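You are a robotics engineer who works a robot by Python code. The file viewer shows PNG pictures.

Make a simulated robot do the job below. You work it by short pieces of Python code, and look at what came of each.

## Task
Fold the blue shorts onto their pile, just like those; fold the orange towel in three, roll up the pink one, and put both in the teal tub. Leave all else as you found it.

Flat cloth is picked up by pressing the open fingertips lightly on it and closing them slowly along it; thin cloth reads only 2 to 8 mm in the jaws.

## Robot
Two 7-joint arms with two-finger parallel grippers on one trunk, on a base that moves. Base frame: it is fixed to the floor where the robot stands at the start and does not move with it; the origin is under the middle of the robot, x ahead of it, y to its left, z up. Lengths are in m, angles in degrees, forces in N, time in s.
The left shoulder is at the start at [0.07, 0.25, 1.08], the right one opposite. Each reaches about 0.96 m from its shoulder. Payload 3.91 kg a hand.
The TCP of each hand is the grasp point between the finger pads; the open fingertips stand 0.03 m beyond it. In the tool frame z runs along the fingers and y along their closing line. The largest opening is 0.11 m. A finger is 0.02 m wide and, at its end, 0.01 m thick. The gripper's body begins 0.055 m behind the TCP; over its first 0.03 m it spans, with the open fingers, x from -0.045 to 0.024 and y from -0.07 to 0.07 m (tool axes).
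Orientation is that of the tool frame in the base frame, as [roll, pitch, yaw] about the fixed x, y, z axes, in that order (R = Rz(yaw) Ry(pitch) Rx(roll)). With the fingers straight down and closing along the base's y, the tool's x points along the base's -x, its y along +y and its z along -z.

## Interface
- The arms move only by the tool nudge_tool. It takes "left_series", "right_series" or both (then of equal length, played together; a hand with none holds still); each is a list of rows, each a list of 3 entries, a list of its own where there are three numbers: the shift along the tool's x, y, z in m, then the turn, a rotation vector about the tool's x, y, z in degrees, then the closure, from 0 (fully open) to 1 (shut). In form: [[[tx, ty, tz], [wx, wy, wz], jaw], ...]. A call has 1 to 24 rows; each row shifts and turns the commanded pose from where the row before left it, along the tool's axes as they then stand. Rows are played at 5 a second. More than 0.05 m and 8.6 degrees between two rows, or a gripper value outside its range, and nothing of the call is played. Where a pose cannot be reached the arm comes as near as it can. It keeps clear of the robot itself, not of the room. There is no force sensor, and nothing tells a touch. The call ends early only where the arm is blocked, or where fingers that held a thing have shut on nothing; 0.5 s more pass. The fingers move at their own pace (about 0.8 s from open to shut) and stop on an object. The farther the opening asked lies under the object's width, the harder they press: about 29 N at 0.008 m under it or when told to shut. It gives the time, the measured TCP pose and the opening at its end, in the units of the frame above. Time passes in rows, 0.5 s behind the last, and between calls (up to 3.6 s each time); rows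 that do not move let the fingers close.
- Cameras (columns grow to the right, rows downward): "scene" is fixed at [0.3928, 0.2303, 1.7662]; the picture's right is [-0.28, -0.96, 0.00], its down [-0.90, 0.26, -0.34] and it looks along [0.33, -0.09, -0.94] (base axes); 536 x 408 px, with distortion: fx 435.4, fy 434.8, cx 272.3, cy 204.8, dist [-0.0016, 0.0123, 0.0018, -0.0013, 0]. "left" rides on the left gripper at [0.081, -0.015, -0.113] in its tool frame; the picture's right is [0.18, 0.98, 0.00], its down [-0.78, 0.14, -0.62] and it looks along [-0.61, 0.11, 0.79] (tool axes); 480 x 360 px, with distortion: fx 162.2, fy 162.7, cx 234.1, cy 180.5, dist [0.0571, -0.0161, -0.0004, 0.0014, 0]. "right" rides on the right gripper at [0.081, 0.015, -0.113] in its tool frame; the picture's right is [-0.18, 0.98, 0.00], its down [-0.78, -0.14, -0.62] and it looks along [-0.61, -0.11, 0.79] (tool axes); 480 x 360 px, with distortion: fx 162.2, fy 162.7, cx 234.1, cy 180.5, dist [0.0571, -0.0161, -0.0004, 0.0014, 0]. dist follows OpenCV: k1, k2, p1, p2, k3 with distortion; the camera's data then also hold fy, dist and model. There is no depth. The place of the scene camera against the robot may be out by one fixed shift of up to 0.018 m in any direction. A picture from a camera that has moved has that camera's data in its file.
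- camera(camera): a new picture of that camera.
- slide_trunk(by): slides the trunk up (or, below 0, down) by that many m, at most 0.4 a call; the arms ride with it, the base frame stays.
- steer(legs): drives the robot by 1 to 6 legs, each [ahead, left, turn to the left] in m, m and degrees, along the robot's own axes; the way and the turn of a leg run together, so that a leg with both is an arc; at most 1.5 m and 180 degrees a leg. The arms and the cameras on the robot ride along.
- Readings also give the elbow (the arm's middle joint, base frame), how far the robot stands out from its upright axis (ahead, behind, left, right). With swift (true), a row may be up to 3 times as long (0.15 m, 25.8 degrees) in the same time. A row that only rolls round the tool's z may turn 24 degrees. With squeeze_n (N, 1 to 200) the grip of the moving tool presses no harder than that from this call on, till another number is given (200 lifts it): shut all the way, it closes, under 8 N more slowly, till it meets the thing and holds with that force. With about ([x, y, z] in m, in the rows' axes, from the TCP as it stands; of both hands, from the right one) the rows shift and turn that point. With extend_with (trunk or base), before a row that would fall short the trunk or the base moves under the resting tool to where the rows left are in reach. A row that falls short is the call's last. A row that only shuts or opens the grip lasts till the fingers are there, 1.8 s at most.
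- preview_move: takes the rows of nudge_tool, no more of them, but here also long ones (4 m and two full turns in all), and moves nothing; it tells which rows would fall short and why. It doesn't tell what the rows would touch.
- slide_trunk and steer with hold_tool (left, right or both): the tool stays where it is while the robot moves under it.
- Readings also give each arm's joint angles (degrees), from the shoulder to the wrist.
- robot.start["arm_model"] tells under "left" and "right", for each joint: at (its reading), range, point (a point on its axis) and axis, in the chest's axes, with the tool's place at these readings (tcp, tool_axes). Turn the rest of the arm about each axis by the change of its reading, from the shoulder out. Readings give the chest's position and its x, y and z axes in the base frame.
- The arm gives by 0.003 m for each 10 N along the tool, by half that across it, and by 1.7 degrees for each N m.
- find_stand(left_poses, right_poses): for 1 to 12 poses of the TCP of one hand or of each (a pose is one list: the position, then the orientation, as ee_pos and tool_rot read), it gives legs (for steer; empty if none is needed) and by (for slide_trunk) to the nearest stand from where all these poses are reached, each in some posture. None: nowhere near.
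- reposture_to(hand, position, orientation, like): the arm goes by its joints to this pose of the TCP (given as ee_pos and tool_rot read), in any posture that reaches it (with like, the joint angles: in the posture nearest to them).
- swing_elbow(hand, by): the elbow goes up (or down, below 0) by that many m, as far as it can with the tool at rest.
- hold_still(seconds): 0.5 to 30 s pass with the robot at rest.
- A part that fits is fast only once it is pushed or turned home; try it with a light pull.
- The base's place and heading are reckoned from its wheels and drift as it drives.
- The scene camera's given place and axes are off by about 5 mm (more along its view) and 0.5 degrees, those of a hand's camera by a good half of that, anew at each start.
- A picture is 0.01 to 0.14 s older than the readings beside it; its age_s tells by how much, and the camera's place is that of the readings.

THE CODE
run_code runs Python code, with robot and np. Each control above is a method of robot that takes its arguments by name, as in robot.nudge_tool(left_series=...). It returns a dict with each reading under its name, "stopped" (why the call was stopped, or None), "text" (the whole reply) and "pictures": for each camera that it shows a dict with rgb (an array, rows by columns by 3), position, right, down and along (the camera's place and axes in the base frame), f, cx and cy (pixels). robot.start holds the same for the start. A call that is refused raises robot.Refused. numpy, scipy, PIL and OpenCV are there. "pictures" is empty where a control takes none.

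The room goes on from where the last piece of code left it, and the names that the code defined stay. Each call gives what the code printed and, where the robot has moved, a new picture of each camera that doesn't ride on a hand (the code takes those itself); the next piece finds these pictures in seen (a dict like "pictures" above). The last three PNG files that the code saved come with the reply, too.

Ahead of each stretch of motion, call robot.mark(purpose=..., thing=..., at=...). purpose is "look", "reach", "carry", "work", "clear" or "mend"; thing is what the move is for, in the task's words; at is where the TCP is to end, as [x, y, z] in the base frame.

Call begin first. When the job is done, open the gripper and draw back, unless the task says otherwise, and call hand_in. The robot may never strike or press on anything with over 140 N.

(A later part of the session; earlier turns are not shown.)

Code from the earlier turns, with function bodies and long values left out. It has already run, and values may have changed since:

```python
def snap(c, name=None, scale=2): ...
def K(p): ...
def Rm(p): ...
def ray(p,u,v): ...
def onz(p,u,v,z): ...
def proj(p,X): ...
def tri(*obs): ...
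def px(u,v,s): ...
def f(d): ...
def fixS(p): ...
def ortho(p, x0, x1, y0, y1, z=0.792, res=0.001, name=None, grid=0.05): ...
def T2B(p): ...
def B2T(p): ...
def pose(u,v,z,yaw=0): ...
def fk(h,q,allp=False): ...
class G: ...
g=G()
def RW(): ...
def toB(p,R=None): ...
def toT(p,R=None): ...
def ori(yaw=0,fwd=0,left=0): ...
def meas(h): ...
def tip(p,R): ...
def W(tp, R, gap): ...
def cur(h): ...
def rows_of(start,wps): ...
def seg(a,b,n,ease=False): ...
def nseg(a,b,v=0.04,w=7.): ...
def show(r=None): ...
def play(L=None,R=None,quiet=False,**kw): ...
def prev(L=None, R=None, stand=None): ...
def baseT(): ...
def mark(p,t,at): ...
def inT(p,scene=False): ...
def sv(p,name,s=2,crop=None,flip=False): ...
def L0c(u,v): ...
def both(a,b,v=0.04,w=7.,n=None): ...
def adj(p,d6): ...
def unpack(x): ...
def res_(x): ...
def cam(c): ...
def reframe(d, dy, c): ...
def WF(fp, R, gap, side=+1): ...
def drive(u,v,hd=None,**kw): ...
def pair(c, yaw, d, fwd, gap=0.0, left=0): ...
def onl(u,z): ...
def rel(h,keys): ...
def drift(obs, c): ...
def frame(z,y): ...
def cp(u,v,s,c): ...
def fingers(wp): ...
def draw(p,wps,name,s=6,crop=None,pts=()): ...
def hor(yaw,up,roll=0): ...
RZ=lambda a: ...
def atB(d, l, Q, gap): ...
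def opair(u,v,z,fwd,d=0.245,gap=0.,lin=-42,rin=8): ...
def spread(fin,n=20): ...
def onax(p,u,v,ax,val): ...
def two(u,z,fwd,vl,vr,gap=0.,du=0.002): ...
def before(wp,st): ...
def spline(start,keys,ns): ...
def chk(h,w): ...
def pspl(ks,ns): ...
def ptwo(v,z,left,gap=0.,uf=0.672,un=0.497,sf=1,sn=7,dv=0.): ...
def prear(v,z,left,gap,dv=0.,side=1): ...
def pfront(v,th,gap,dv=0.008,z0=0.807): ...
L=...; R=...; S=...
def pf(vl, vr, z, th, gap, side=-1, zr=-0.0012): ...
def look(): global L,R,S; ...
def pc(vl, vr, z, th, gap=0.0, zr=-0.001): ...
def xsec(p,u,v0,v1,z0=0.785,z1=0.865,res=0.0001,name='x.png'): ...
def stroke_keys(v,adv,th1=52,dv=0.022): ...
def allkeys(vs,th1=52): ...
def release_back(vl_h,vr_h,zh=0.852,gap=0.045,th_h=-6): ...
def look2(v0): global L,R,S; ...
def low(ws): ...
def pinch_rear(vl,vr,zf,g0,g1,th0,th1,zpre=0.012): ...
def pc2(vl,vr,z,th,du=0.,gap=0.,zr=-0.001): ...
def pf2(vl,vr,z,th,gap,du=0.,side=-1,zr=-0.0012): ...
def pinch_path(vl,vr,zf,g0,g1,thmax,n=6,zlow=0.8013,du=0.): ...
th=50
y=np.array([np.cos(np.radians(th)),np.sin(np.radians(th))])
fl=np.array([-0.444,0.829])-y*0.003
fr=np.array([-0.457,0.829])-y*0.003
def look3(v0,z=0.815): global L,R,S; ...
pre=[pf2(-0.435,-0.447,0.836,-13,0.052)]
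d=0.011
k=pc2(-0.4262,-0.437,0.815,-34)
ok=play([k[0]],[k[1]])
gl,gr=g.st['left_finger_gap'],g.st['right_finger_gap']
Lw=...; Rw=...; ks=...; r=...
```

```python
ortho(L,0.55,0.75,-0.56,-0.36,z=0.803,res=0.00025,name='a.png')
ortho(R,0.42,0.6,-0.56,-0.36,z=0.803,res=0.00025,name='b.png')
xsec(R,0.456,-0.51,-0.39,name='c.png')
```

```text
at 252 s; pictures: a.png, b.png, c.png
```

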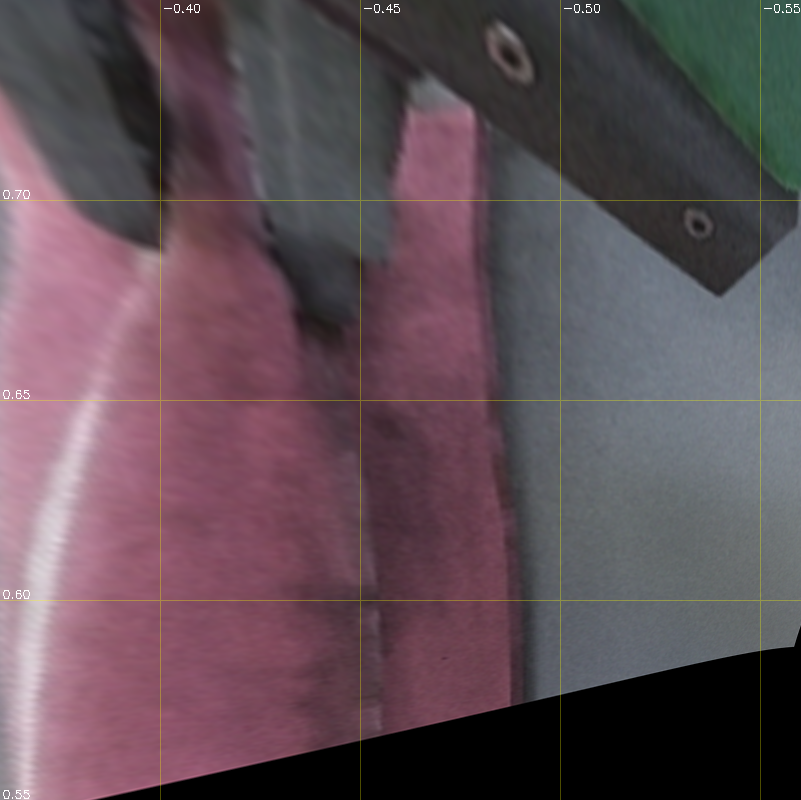

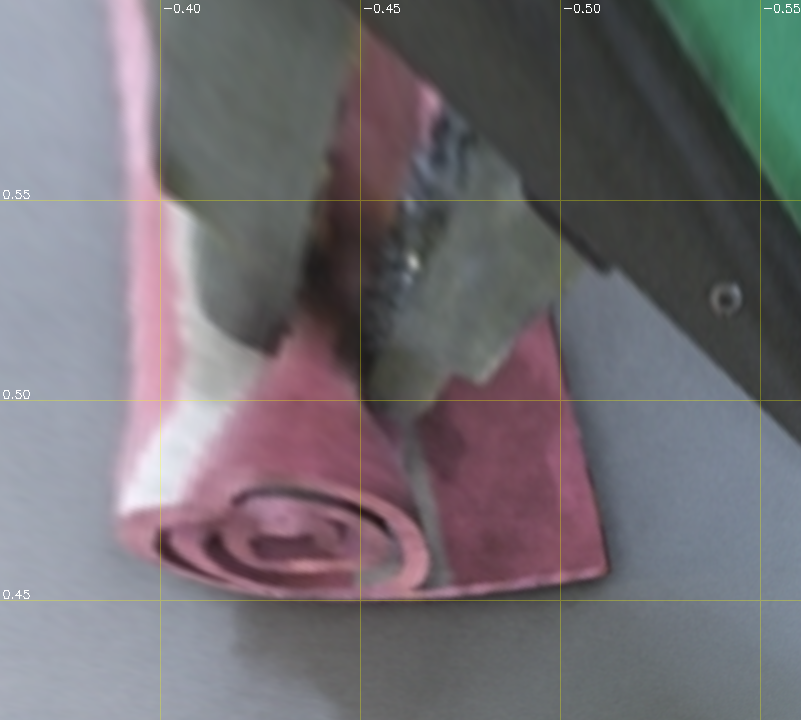

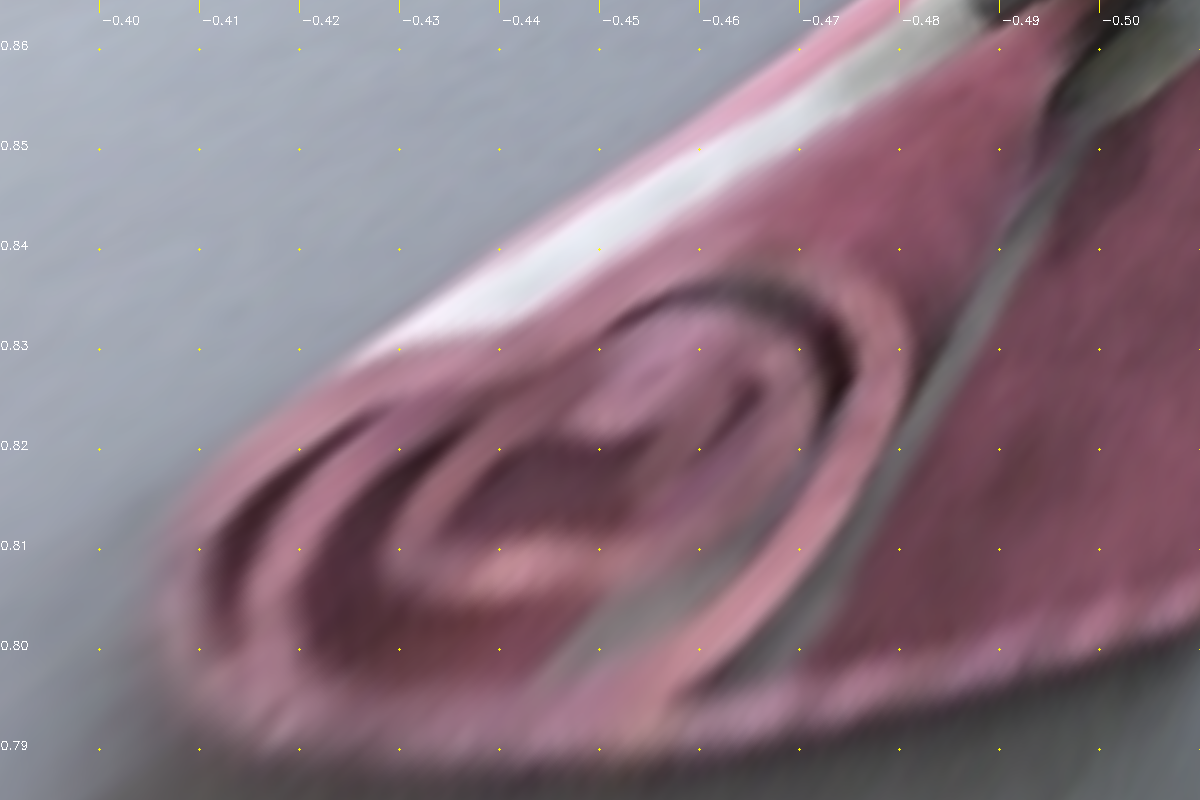

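```python
ks=[pf2(-0.452,-0.463,0.8175,50,0.032,-0.002),pf2(-0.478,-0.489,0.8165,44,0.06,-0.002),pf2(-0.486,-0.496,0.811,22,0.098,-0.003),pf2(-0.486,-0.496,0.8045,0,0.102,-0.003)]
Lw,Rw=pspl(ks,[2,2,3,3])
print(chk('left',Lw),chk('right',Rw),low(Lw),low(Rw))
for w in Rw: print(tip(w[0],w[1])[1:]+w[1][1:,1]*(1-w[2])*0.055)
r=prev(Lw,Rw)
if 'every row' in r['text']:
    mark('reach','pink towel',Rw[-1][0])
    play(Lw,Rw);look();sv(R,'b.png',5,(110,50,350,220))
```

```text
(np.float64(0.011), np.float64(7.3)) (np.float64(0.011), np.float64(7.3)) [0.8142, 0.8097, 0.8098, 0.8094, 0.8084, 0.8073, 0.8071, 0.8066, 0.8036, 0.8043] [0.8125, 0.8079, 0.8079, 0.8075, 0.8063, 0.8052, 0.8049, 0.8044, 0.8014, 0.8021]
[-0.449753    0.83315241]
[-0.4424308   0.84081342]
[-0.44438164  0.84964738]
[-0.44583961  0.8569795 ]
[-0.43452703  0.85666183]
[-0.4189809   0.85291812]
[-0.40513598  0.84651145]
[-0.40000108  0.83323297]
[-0.39623186  0.81674639]
[-0.394   0.8033]
every row is in reach
t 254.7 stopped None base [0.1742, -0.1528, -11.5] chest z 1.079
left tip [ 0.669  -0.4362  0.8033] z [ 0.02 -0.   -1.  ] y [-0.  1. -0.] gap 0.1022 err [-0.0001 -0.0012 -0.0012] q [108.4, 20.2, -123.0, 96.0, 104.8, -62.9, 98.2] elb [ 0.68 -0.1   1.19]
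right tip [ 0.497  -0.4458  0.8033] z [ 0.13  0.   -0.99] y [-0.  1.  0.] gap 0.1015 err [-0.0002 -0.0009  0.    ] q [95.7, 23.7, -105.1, 120.9, -99.3, 73.5, -112.0] elb [ 0.3  -0.76  1.11]
at 255 s; pictures: scene, a.png, c.png, b.png
```

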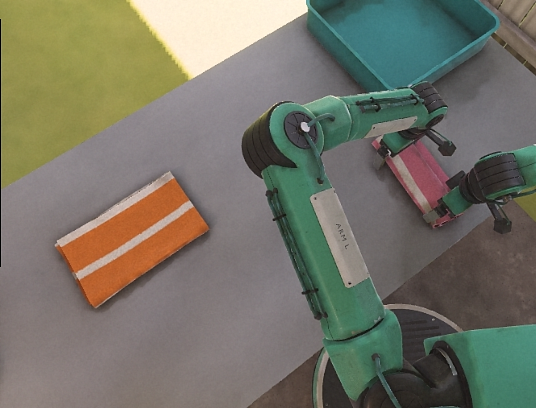

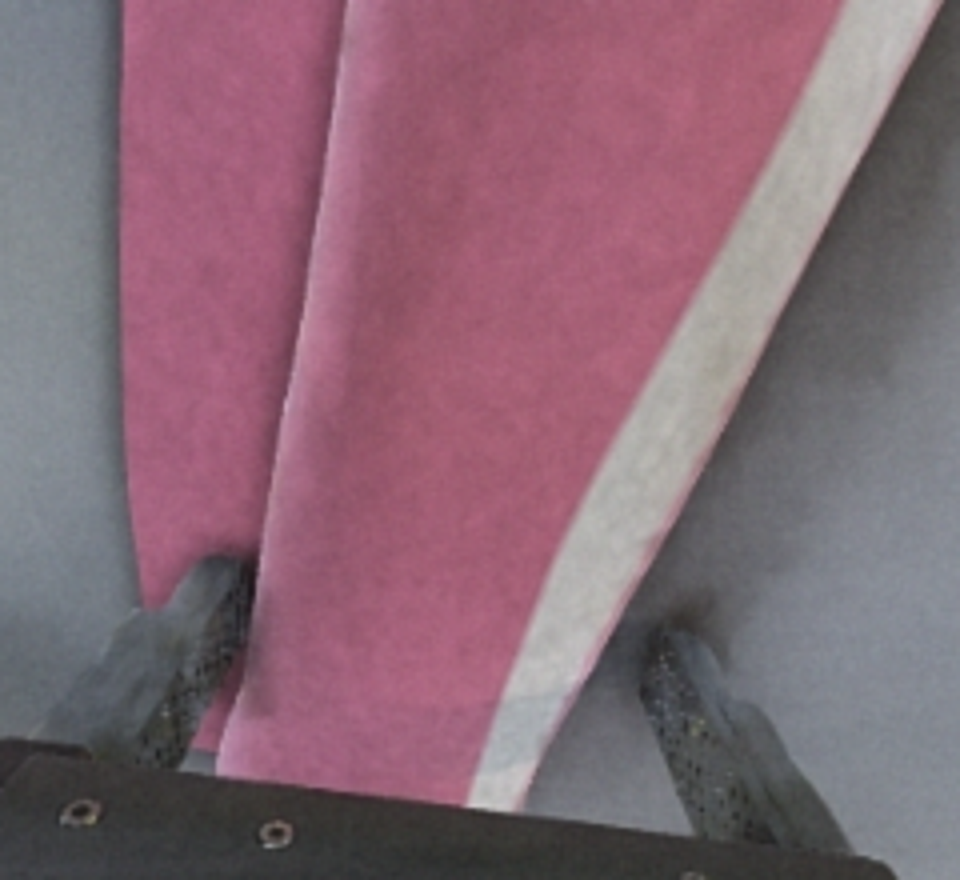

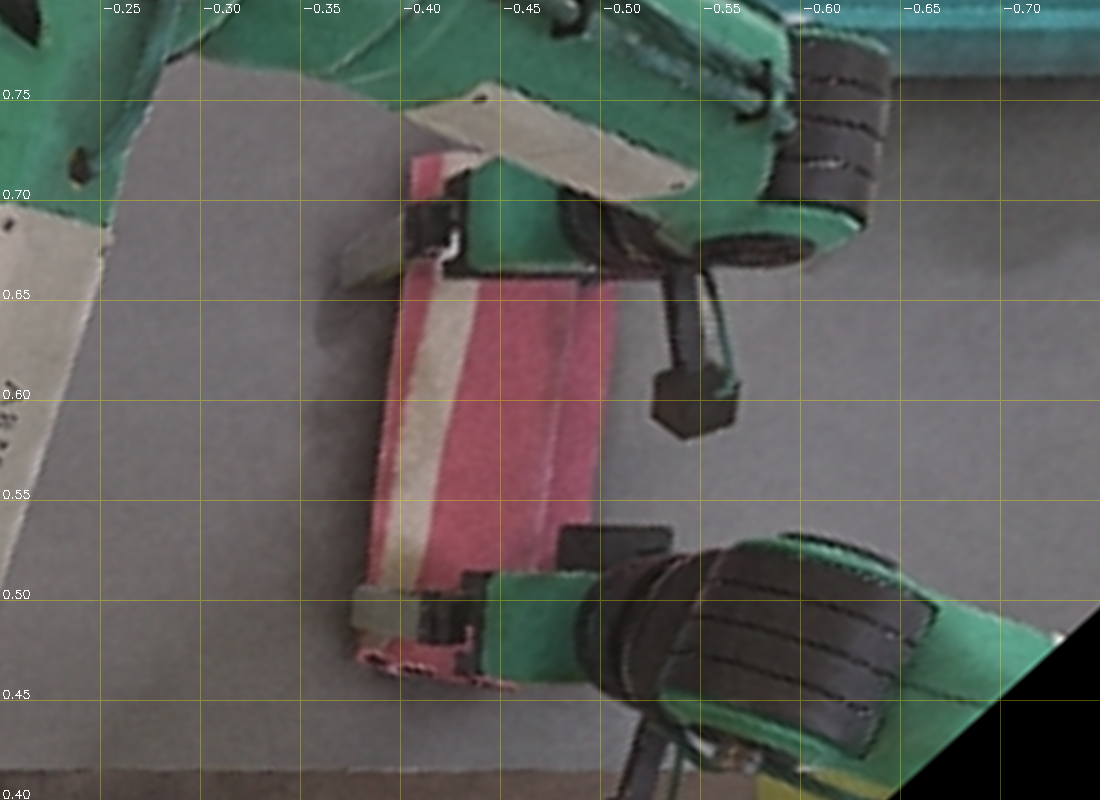

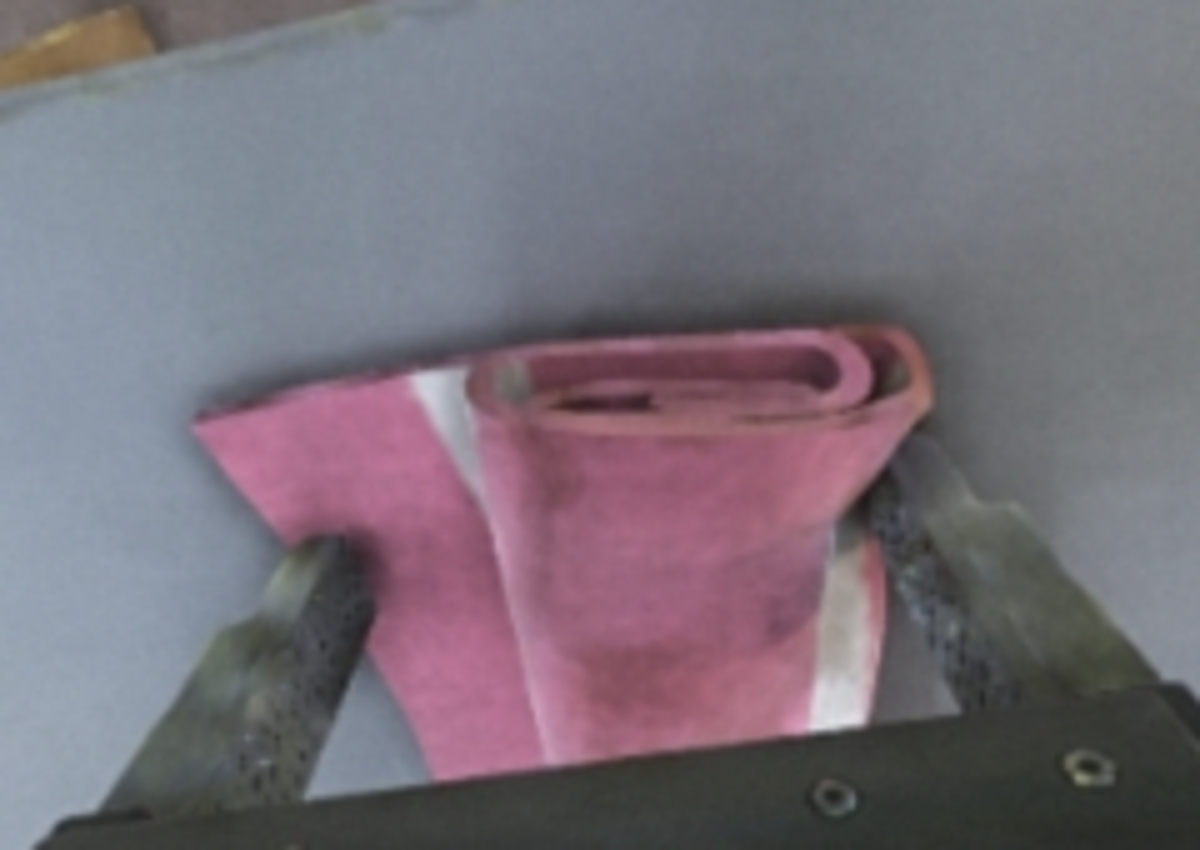

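```python
ortho(L,0.55,0.75,-0.55,-0.35,z=0.812,res=0.00025,name='a.png')
sv(R,'b.png',10,(220,100,340,200))
sv(S,'c.png',10,(360,120,480,240))
```

```text
at 255 s; pictures: a.png, b.png, c.png
```

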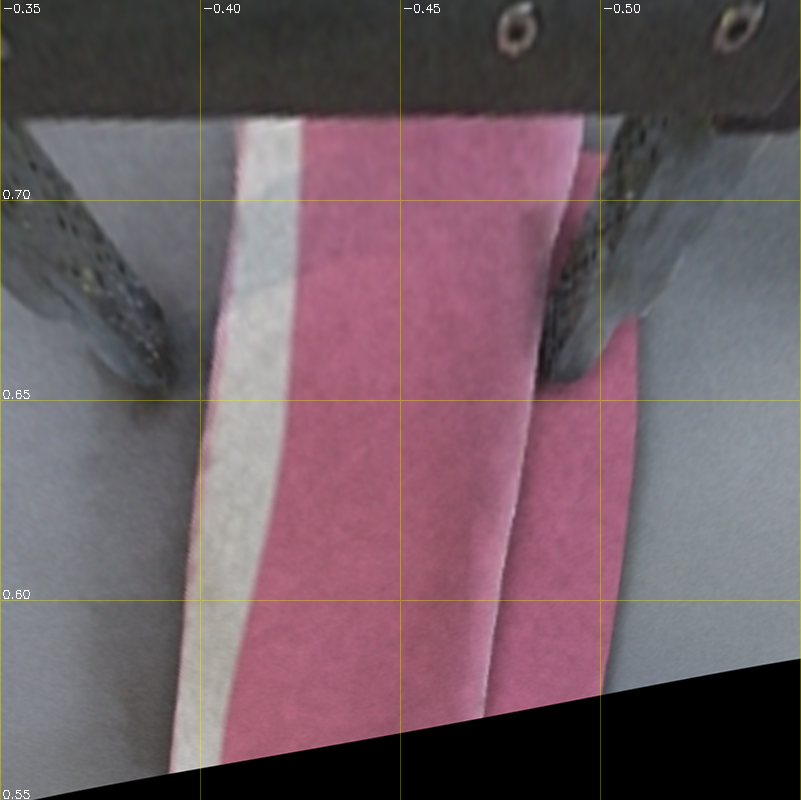

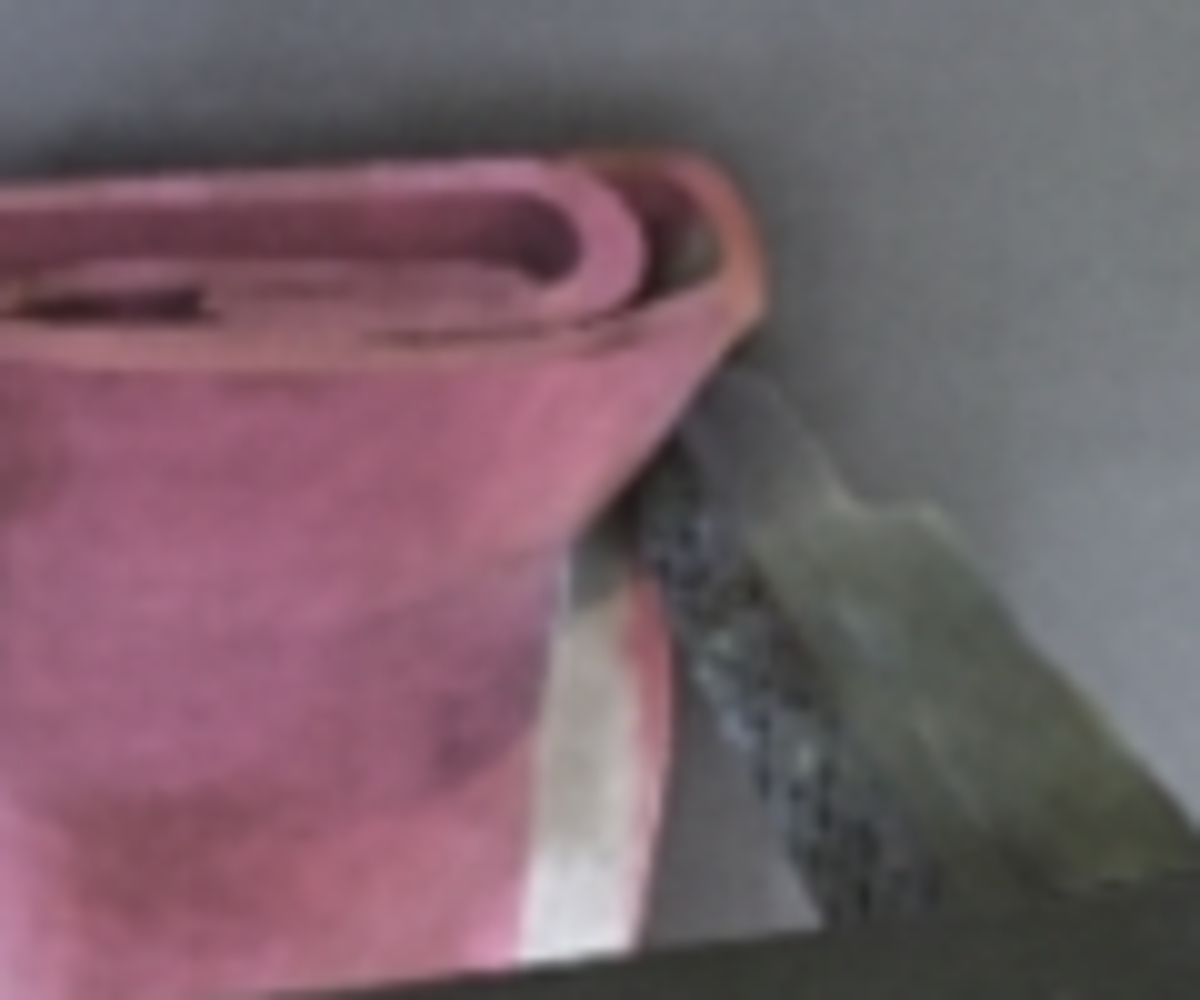

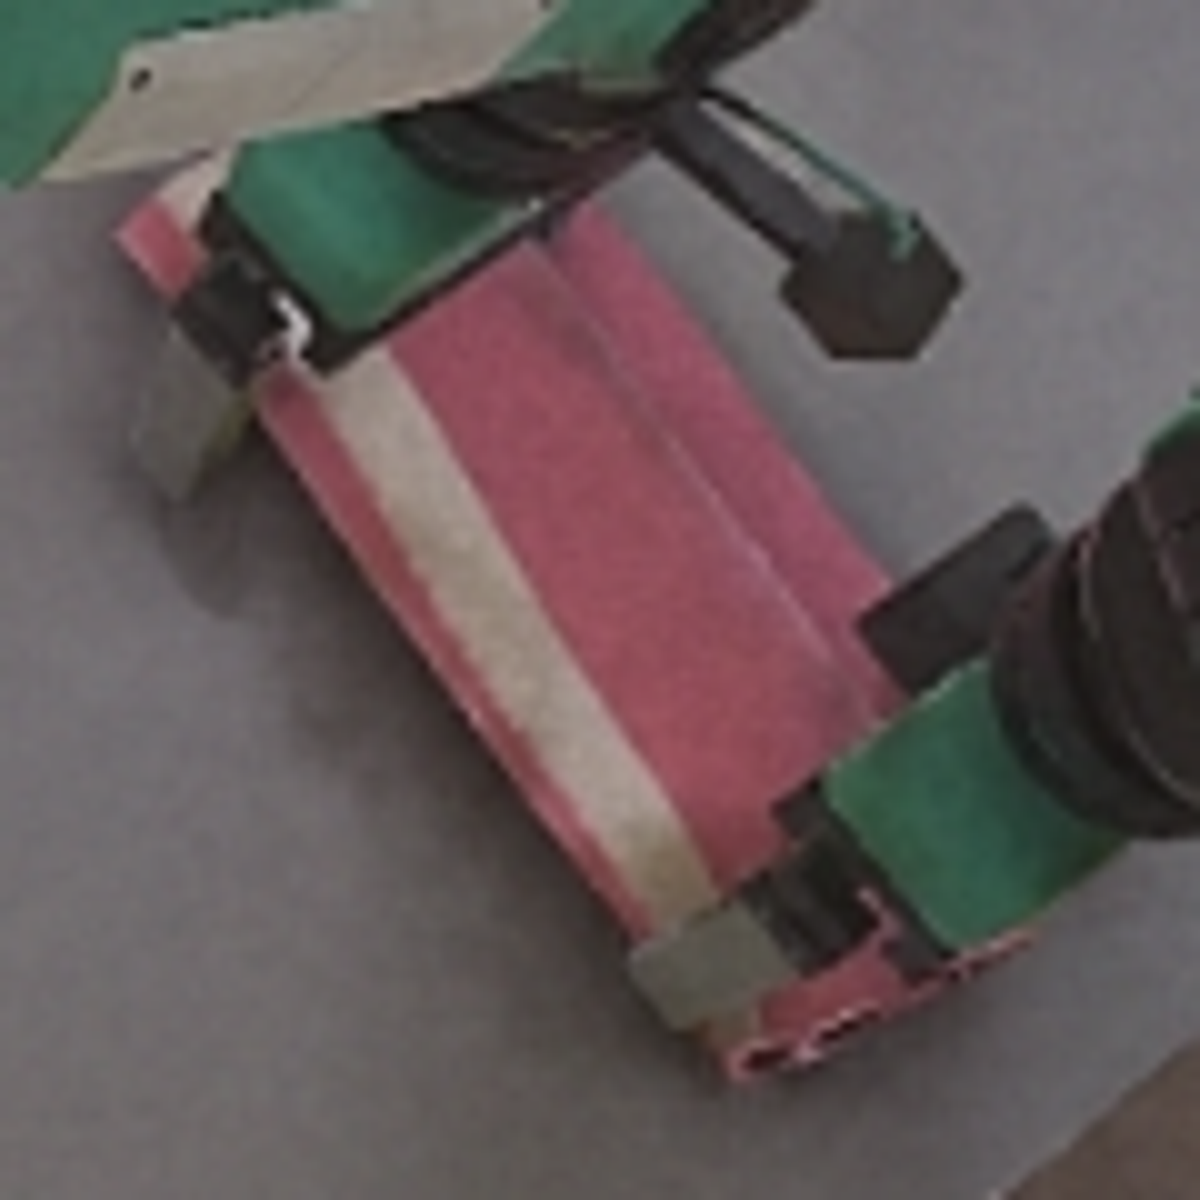

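```python
Lw=[];Rw=[]
for i in range(1,8):
    t=i/7;gp=0.102-0.062*t;th=12*t**2
    k=pf2(-0.487,-0.496+0.010*t,0.8042+0.01*np.sin(np.radians(th)),th,gp,-0.003,zr=-0.0005)
    Lw.append(k[0]);Rw.append(k[1])
print(chk('left',Lw),chk('right',Rw),low(Lw),low(Rw))
r=prev(Lw,Rw)
if 'every row' in r['text']:
    mark('work','pink towel',Rw[-1][0])
    play(Lw,Rw);look();sv(R,'b.png',6,(130,60,320,220))
```

```text
(np.float64(0.006), np.float64(3.2)) (np.float64(0.005), np.float64(3.2)) [0.804, 0.804, 0.804, 0.804, 0.804, 0.804, 0.804] [0.8025, 0.8025, 0.8025, 0.8025, 0.8025, 0.8025, 0.8025]
every row is in reach
t 256.8 stopped None base [0.1743, -0.1528, -11.5] chest z 1.079
left tip [ 0.6689 -0.4679  0.8099] z [ 0.02  0.21 -0.98] y [0.   0.98 0.21] gap 0.0407 err [-0.0001 -0.0006 -0.0006] q [106.2, 9.5, -122.0, 82.1, 111.4, -76.7, 93.5] elb [ 0.66 -0.17  1.18]
right tip [ 0.4974 -0.4676  0.8096] z [ 0.13  0.21 -0.97] y [-0.    0.98  0.21] gap 0.0384 err [ 0.0003 -0.0011 -0.0004] q [92.4, 33.4, -101.5, 120.0, -93.0, 66.2, -123.3] elb [ 0.25 -0.8   1.09]
at 257 s; pictures: scene, a.png, c.png, b.png
```

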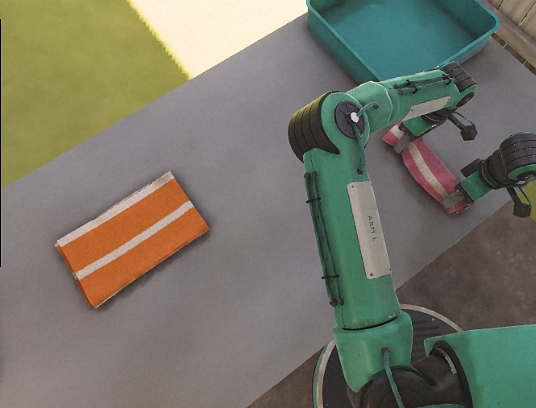

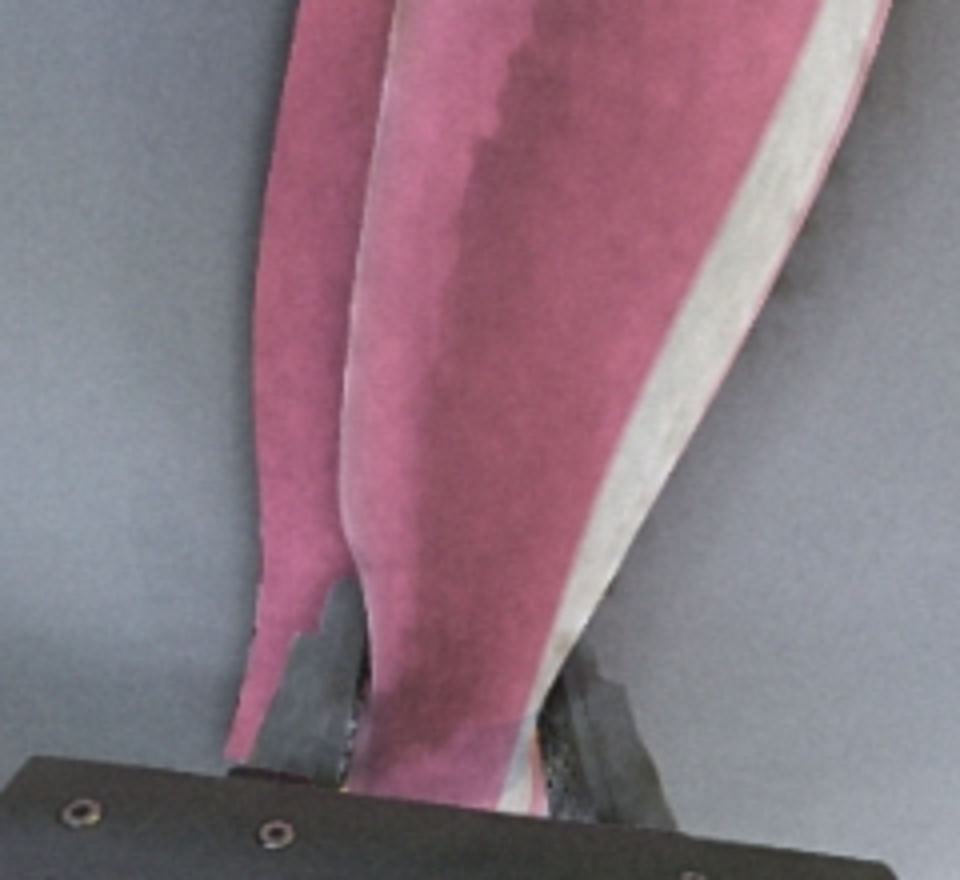

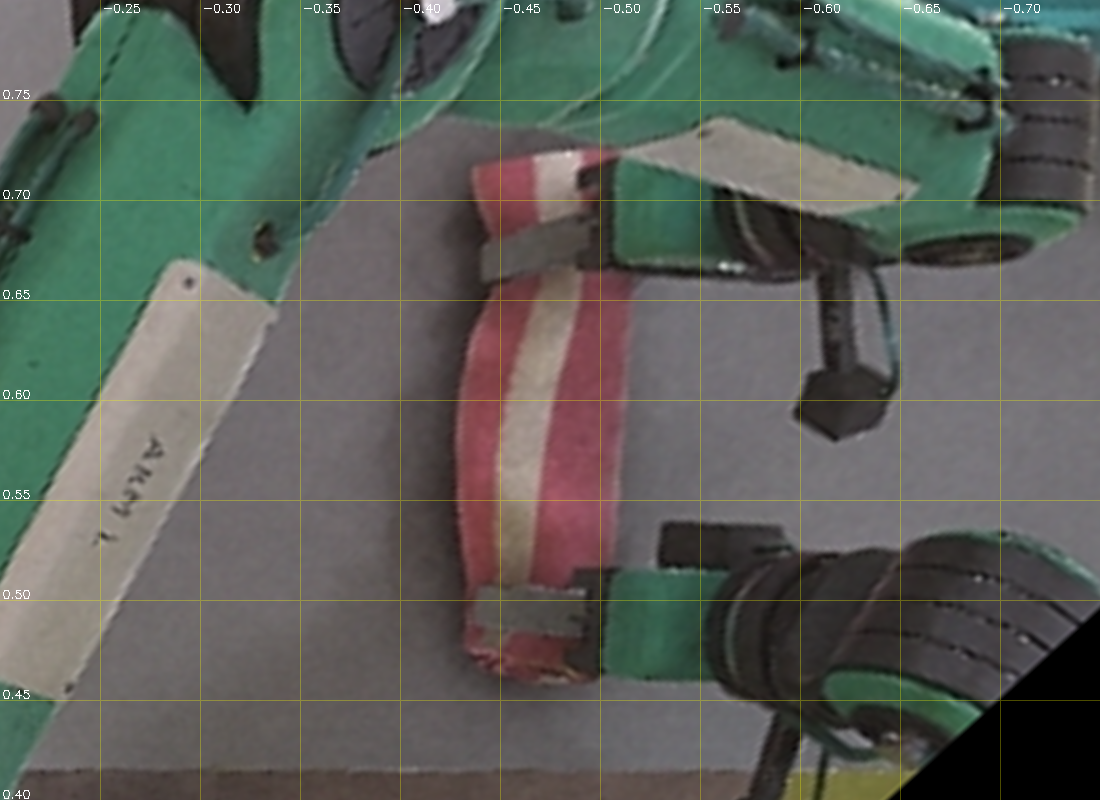

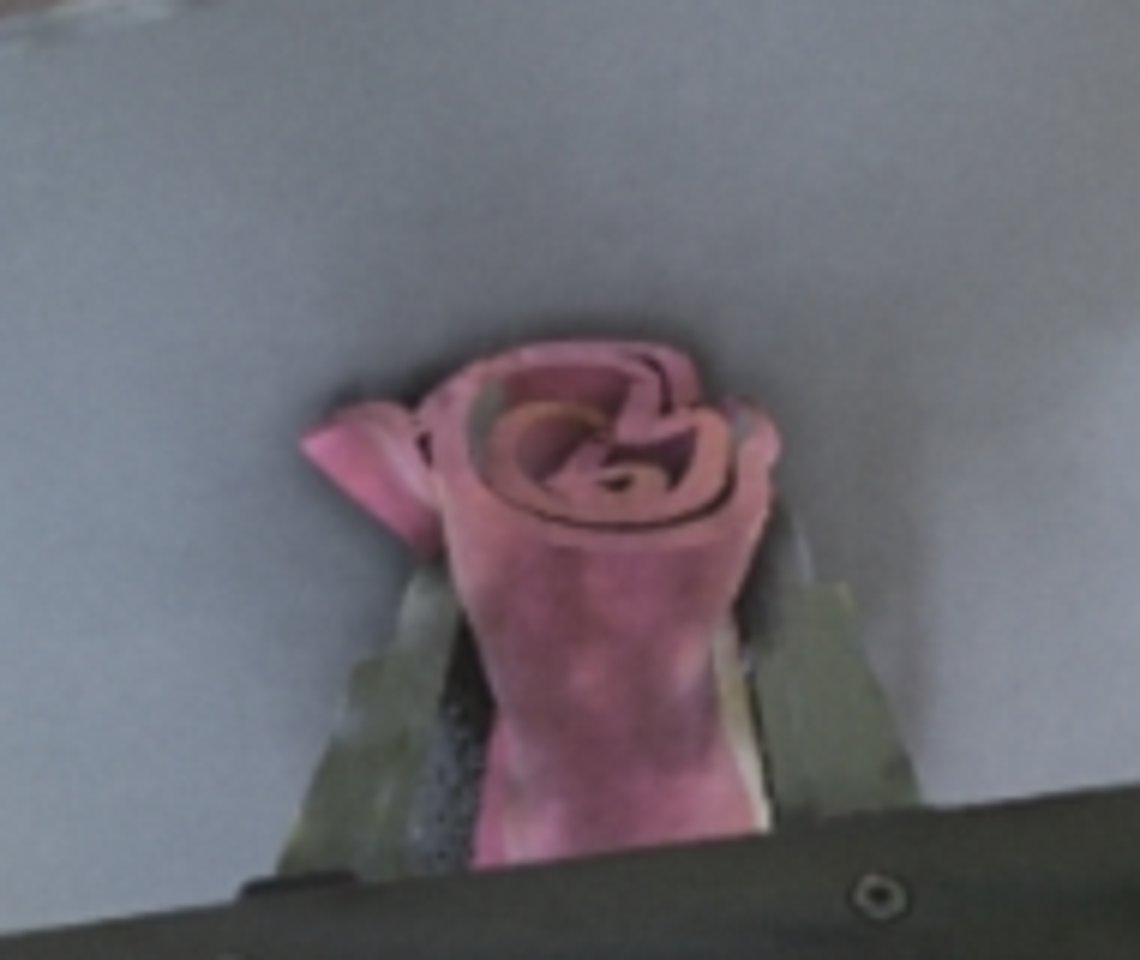

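```python
Lw=[];Rw=[]
for i in range(1,7):
    t=i/6;gp=0.04-0.009*min(1,3*t);th=12+38*t
    k=pf2(-0.487+0.012*t,-0.486+0.008*t,0.8042+0.0015*min(1,2*t)+0.01*np.sin(np.radians(th)),th,gp,-0.003,zr=-0.0005)
    Lw.append(k[0]);Rw.append(k[1])
print(chk('left',Lw),chk('right',Rw),low(Lw),low(Rw))
r=prev(Lw,Rw)
if 'every row' in r['text']:
    mark('work','pink towel',Rw[-1][0])
    play(Lw,Rw);look();sv(R,'b.png',6,(130,60,320,220))
```

```text
(np.float64(0.004), np.float64(6.3)) (np.float64(0.005), np.float64(6.3)) [0.8045, 0.805, 0.8056, 0.8056, 0.8056, 0.8056] [0.803, 0.8036, 0.8042, 0.8042, 0.8043, 0.8044]
every row is in reach
t 258.6 stopped None base [0.1743, -0.1528, -11.5] chest z 1.0795
left tip [ 0.668  -0.4666  0.8245] z [ 0.01  0.77 -0.64] y [0.   0.64 0.77] gap 0.0304 err [-0.0007 -0.0016 -0.0008] q [97.5, -11.6, -130.9, 49.8, 117.4, -113.8, 80.7] elb [ 0.59 -0.3   1.12]
right tip [ 0.4969 -0.4697  0.8243] z [ 0.12  0.76 -0.64] y [-0.    0.64  0.77] gap 0.0308 err [-0.     -0.0017 -0.0005] q [74.7, 46.2, -88.4, 111.7, -60.5, 53.7, -157.8] elb [ 0.16 -0.83  1.  ]
at 259 s; pictures: scene, a.png, c.png, b.png
```

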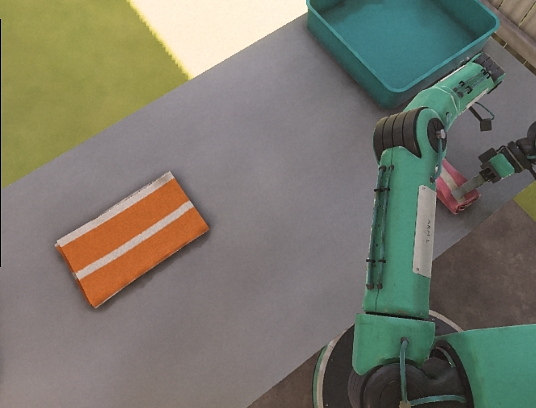

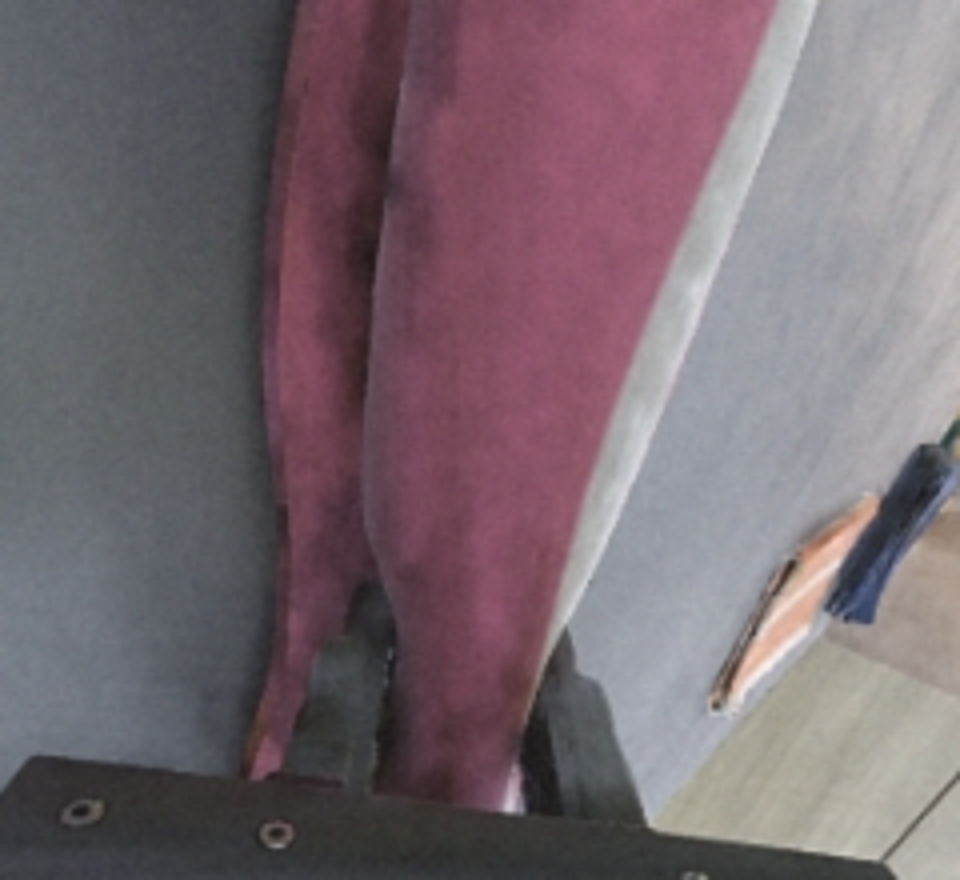

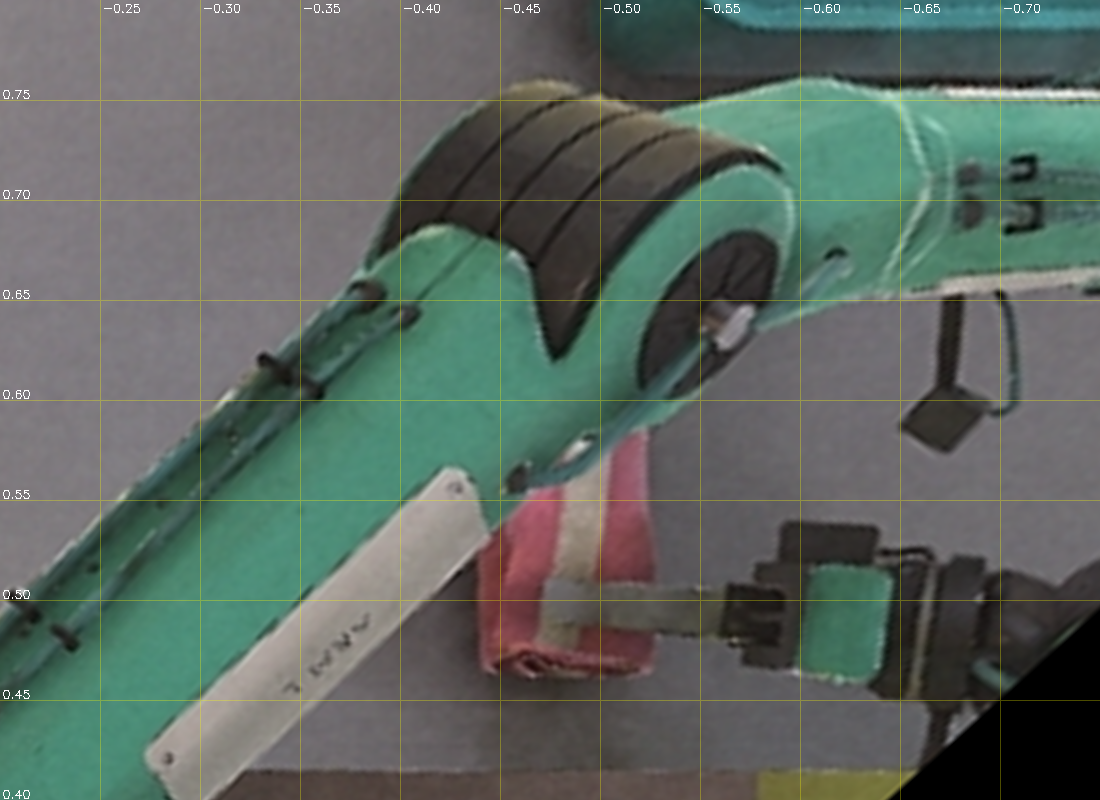

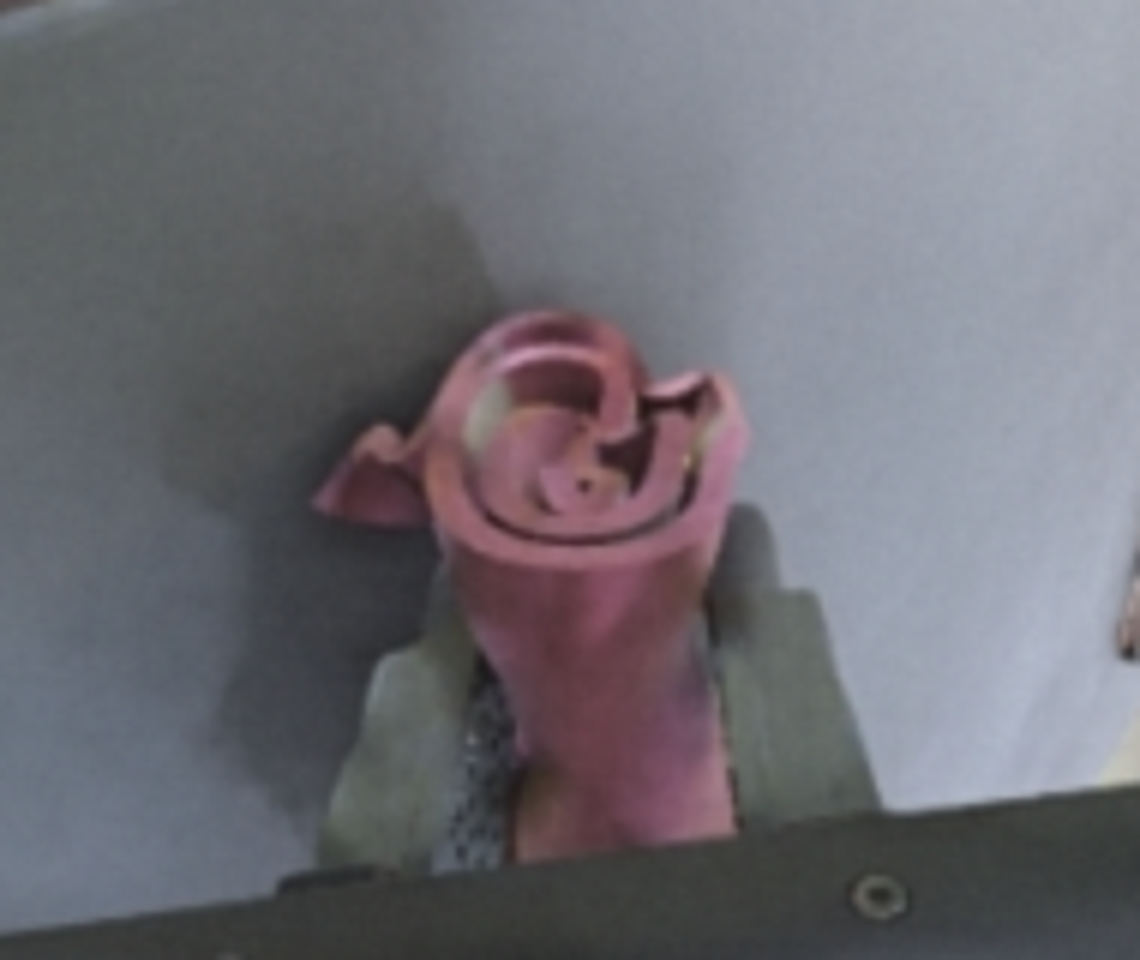

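```python
rel=[pf2(-0.475,-0.478,0.8125,50,0.055,-0.003),pf2(-0.503,-0.506,0.813,44,0.065,-0.003),pf2(-0.533,-0.536,0.822,36,0.07,-0.003),pf2(-0.54,-0.543,0.87,24,0.07,0.0)]
r=prev([k[0] for k in rel],[k[1] for k in rel])
def oh(u,vc,z,fwd,gap,d=0.17): return W([u,vc+d/2,z],ori(-90,fwd,0),gap),W([u,vc-d/2,z],ori(-90,fwd,0),gap)
for st in [(0.20,-0.08,0),(0.20,-0.15,10),(0.22,-0.05,-10),(0.22,0.0,0)]:
    ks=[oh(0.77,0.188,0.93,15,0.06),oh(0.79,0.188,0.805,15,0.06),oh(0.81,0.188,0.81,28,0.),oh(0.88,0.188,0.97,35,0.)]
    print(st);prev([k[0] for k in ks],[k[1] for k in ks],stand=st)
for st in [(0.24,-0.50,-10),(0.24,-0.45,-15),(0.24,-0.50,0)]:
    ks=[oh(0.95,-0.687,1.10,45,0.),oh(1.08,-0.687,1.0,45,0.),oh(1.05,-0.687,0.92,42,0.),oh(0.935,-0.687,0.82,40,0.),oh(0.89,-0.687,0.93,30,0.03)]
    print(st);prev([k[0] for k in ks],[k[1] for k in ks],stand=st)
```

```text
every row is in reach
(0.2, -0.08, 0)
every row is in reach
(0.2, -0.15, 10)
every row is in reach
(0.22, -0.05, -10)
right hand would fall short: row 1 (row 1: the arm would meet the other arm; short by 0.062 m and 21.0 degrees; the last pose is in reach with the trunk moved by -0.15 m; with extend_with the robot looks for a place from which the rows are in reach)
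(0.22, 0.0, 0)
every row is in reach
(0.24, -0.5, -10)
right hand would fall short: row 1 (row 1: the arm would meet the other arm; short by 0.236 m and 64.0 degrees; another posture of the arm reaches the last pose; with extend_with the robot looks for a place from which the rows are in reach)
(0.24, -0.45, -15)
right hand would fall short: row 1 (row 1: the arm would meet the other arm; short by 0.247 m and 62.0 degrees; the last pose is in reach with the trunk moved by -0.1 m; with extend_with the robot looks for a place from which the rows are in reach)
(0.24, -0.5, 0)
right hand would fall short: row 1 (row 1: the arm would meet the other arm; short by 0.243 m and 68.0 degrees; another posture of the arm reaches the last pose; with extend_with the robot looks for a place from which the rows are in reach)
at 259 s; pictures: scene
```

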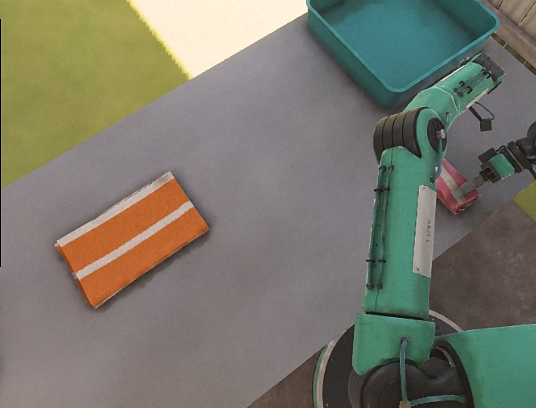

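```python
stO=(0.20,-0.08,0);stT=(0.24,-0.50,-10)
def bf(k,st): return before(k[0],st),before(k[1],st)
hov=bf(oh(0.765,0.188,0.91,15,0.062,d=0.17),stO)
chain=rel+[hov]+[bf(k,stO) for k in [oh(0.79,0.188,0.805,15,0.06),oh(0.81,0.188,0.81,28,0.),oh(0.88,0.188,0.97,35,0.)]]
carry=oh(0.97,-0.687,1.10,45,0.)
chain+=[bf(k,stT) for k in [carry,oh(1.08,-0.687,1.0,45,0.),oh(1.05,-0.687,0.92,42,0.),oh(0.935,-0.687,0.82,40,0.),oh(0.89,-0.687,0.93,30,0.03)]]
r=prev([k[0] for k in chain],[k[1] for k in chain])
Lw,Rw=pspl(rel+[hov],[1,2,2,3,15])
print(chk('left',Lw),chk('right',Rw),low(Lw),low(Rw))
r=prev(Lw,Rw)
for a,b in zip(Lw,Rw): print(tip(a[0],a[1]).round(3),tip(b[0],b[1]).round(3))
```

```text
every row is in reach
(np.float64(0.033), np.float64(8.0)) (np.float64(0.026), np.float64(7.9)) [0.8047, 0.8053, 0.8059, 0.8099, 0.816, 0.8309, 0.8517, 0.8658, 0.8697, 0.8733, 0.8765, 0.8794, 0.8821, 0.8845, 0.8868, 0.8889, 0.8908, 0.8925, 0.8941, 0.8956, 0.8969, 0.8982, 0.8994] [0.8029, 0.8034, 0.804, 0.8079, 0.8139, 0.8288, 0.8495, 0.8636, 0.8675, 0.8711, 0.8744, 0.8775, 0.8804, 0.883, 0.8854, 0.8877, 0.8898, 0.8916, 0.8933, 0.8949, 0.8965, 0.898, 0.8994]
every row is in reach
[ 0.669 -0.457  0.834] [ 0.497 -0.46   0.832]
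[ 0.669 -0.466  0.835] [ 0.497 -0.469  0.833]
[ 0.669 -0.48   0.836] [ 0.497 -0.483  0.834]
[ 0.669 -0.495  0.838] [ 0.497 -0.498  0.837]
[ 0.669 -0.505  0.843] [ 0.497 -0.508  0.841]
[ 0.669 -0.507  0.855] [ 0.497 -0.51   0.854]
[ 0.671 -0.508  0.873] [ 0.499 -0.511  0.872]
[ 0.672 -0.508  0.884] [ 0.5   -0.511  0.883]
[ 0.675 -0.504  0.888] [ 0.504 -0.509  0.887]
[ 0.679 -0.494  0.891] [ 0.511 -0.503  0.89 ]
[ 0.685 -0.479  0.894] [ 0.521 -0.495  0.893]
[ 0.693 -0.458  0.896] [ 0.534 -0.483  0.895]
[ 0.702 -0.434  0.898] [ 0.55  -0.47   0.898]
[ 0.711 -0.407  0.9  ] [ 0.566 -0.455  0.9  ]
[ 0.722 -0.377  0.902] [ 0.584 -0.438  0.902]
[ 0.732 -0.347  0.903] [ 0.603 -0.422  0.903]
[ 0.742 -0.317  0.905] [ 0.621 -0.405  0.904]
[ 0.752 -0.288  0.906] [ 0.639 -0.388  0.906]
[ 0.762 -0.26   0.907] [ 0.656 -0.373  0.907]
[ 0.77  -0.235  0.908] [ 0.671 -0.359  0.908]
[ 0.778 -0.213  0.909] [ 0.684 -0.347  0.908]
[ 0.783 -0.196  0.909] [ 0.694 -0.338  0.909]
[ 0.787 -0.185  0.91 ] [ 0.701 -0.331  0.91 ]
at 259 s; pictures: scene
```

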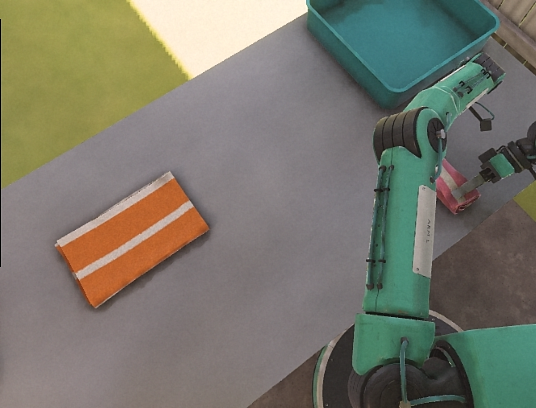

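```python
rel=[pf2(-0.476,-0.479,0.8128,50,0.055,-0.003),pf2(-0.508,-0.511,0.813,43,0.075,-0.003),pf2(-0.548,-0.551,0.820,34,0.08,-0.003),pf2(-0.553,-0.556,0.868,22,0.075,0.0)]
Lw,Rw=pspl(rel,[1,2,3,3])
print(chk('left',Lw),chk('right',Rw),low(Lw),low(Rw))
r=prev(Lw,Rw)
if 'every row' in r['text']:
    mark('clear','pink towel',Rw[-1][0])
    play(Lw,Rw);look();sv(R,'b.png',6,(150,60,340,220));sv(L,'a.png',4,(150,0,390,220))
```

```text
(np.float64(0.018), np.float64(4.0)) (np.float64(0.018), np.float64(4.0)) [0.805, 0.8058, 0.8061, 0.8086, 0.811, 0.8143, 0.8278, 0.8486, 0.8641] [0.8032, 0.8039, 0.8041, 0.8066, 0.809, 0.8122, 0.8257, 0.8464, 0.8619]
every row is in reach
t 261.2 stopped None base [0.1743, -0.1528, -11.5] chest z 1.0799
left tip [ 0.6715 -0.5194  0.8818] z [ 0.02  0.38 -0.93] y [-0.    0.93  0.38] gap 0.0752 err [-0.0004 -0.0013 -0.0003] q [107.9, -2.8, -121.4, 62.3, 119.4, -94.0, 85.6] elb [ 0.62 -0.25  1.19]
right tip [ 0.4996 -0.5225  0.8801] z [ 0.12  0.38 -0.92] y [-0.    0.92  0.38] gap 0.0752 err [-0.0005 -0.0014 -0.0009] q [93.4, 44.1, -93.4, 116.2, -76.1, 68.0, -139.8] elb [ 0.18 -0.83  1.1 ]
at 261 s; pictures: scene, c.png, b.png, a.png
```

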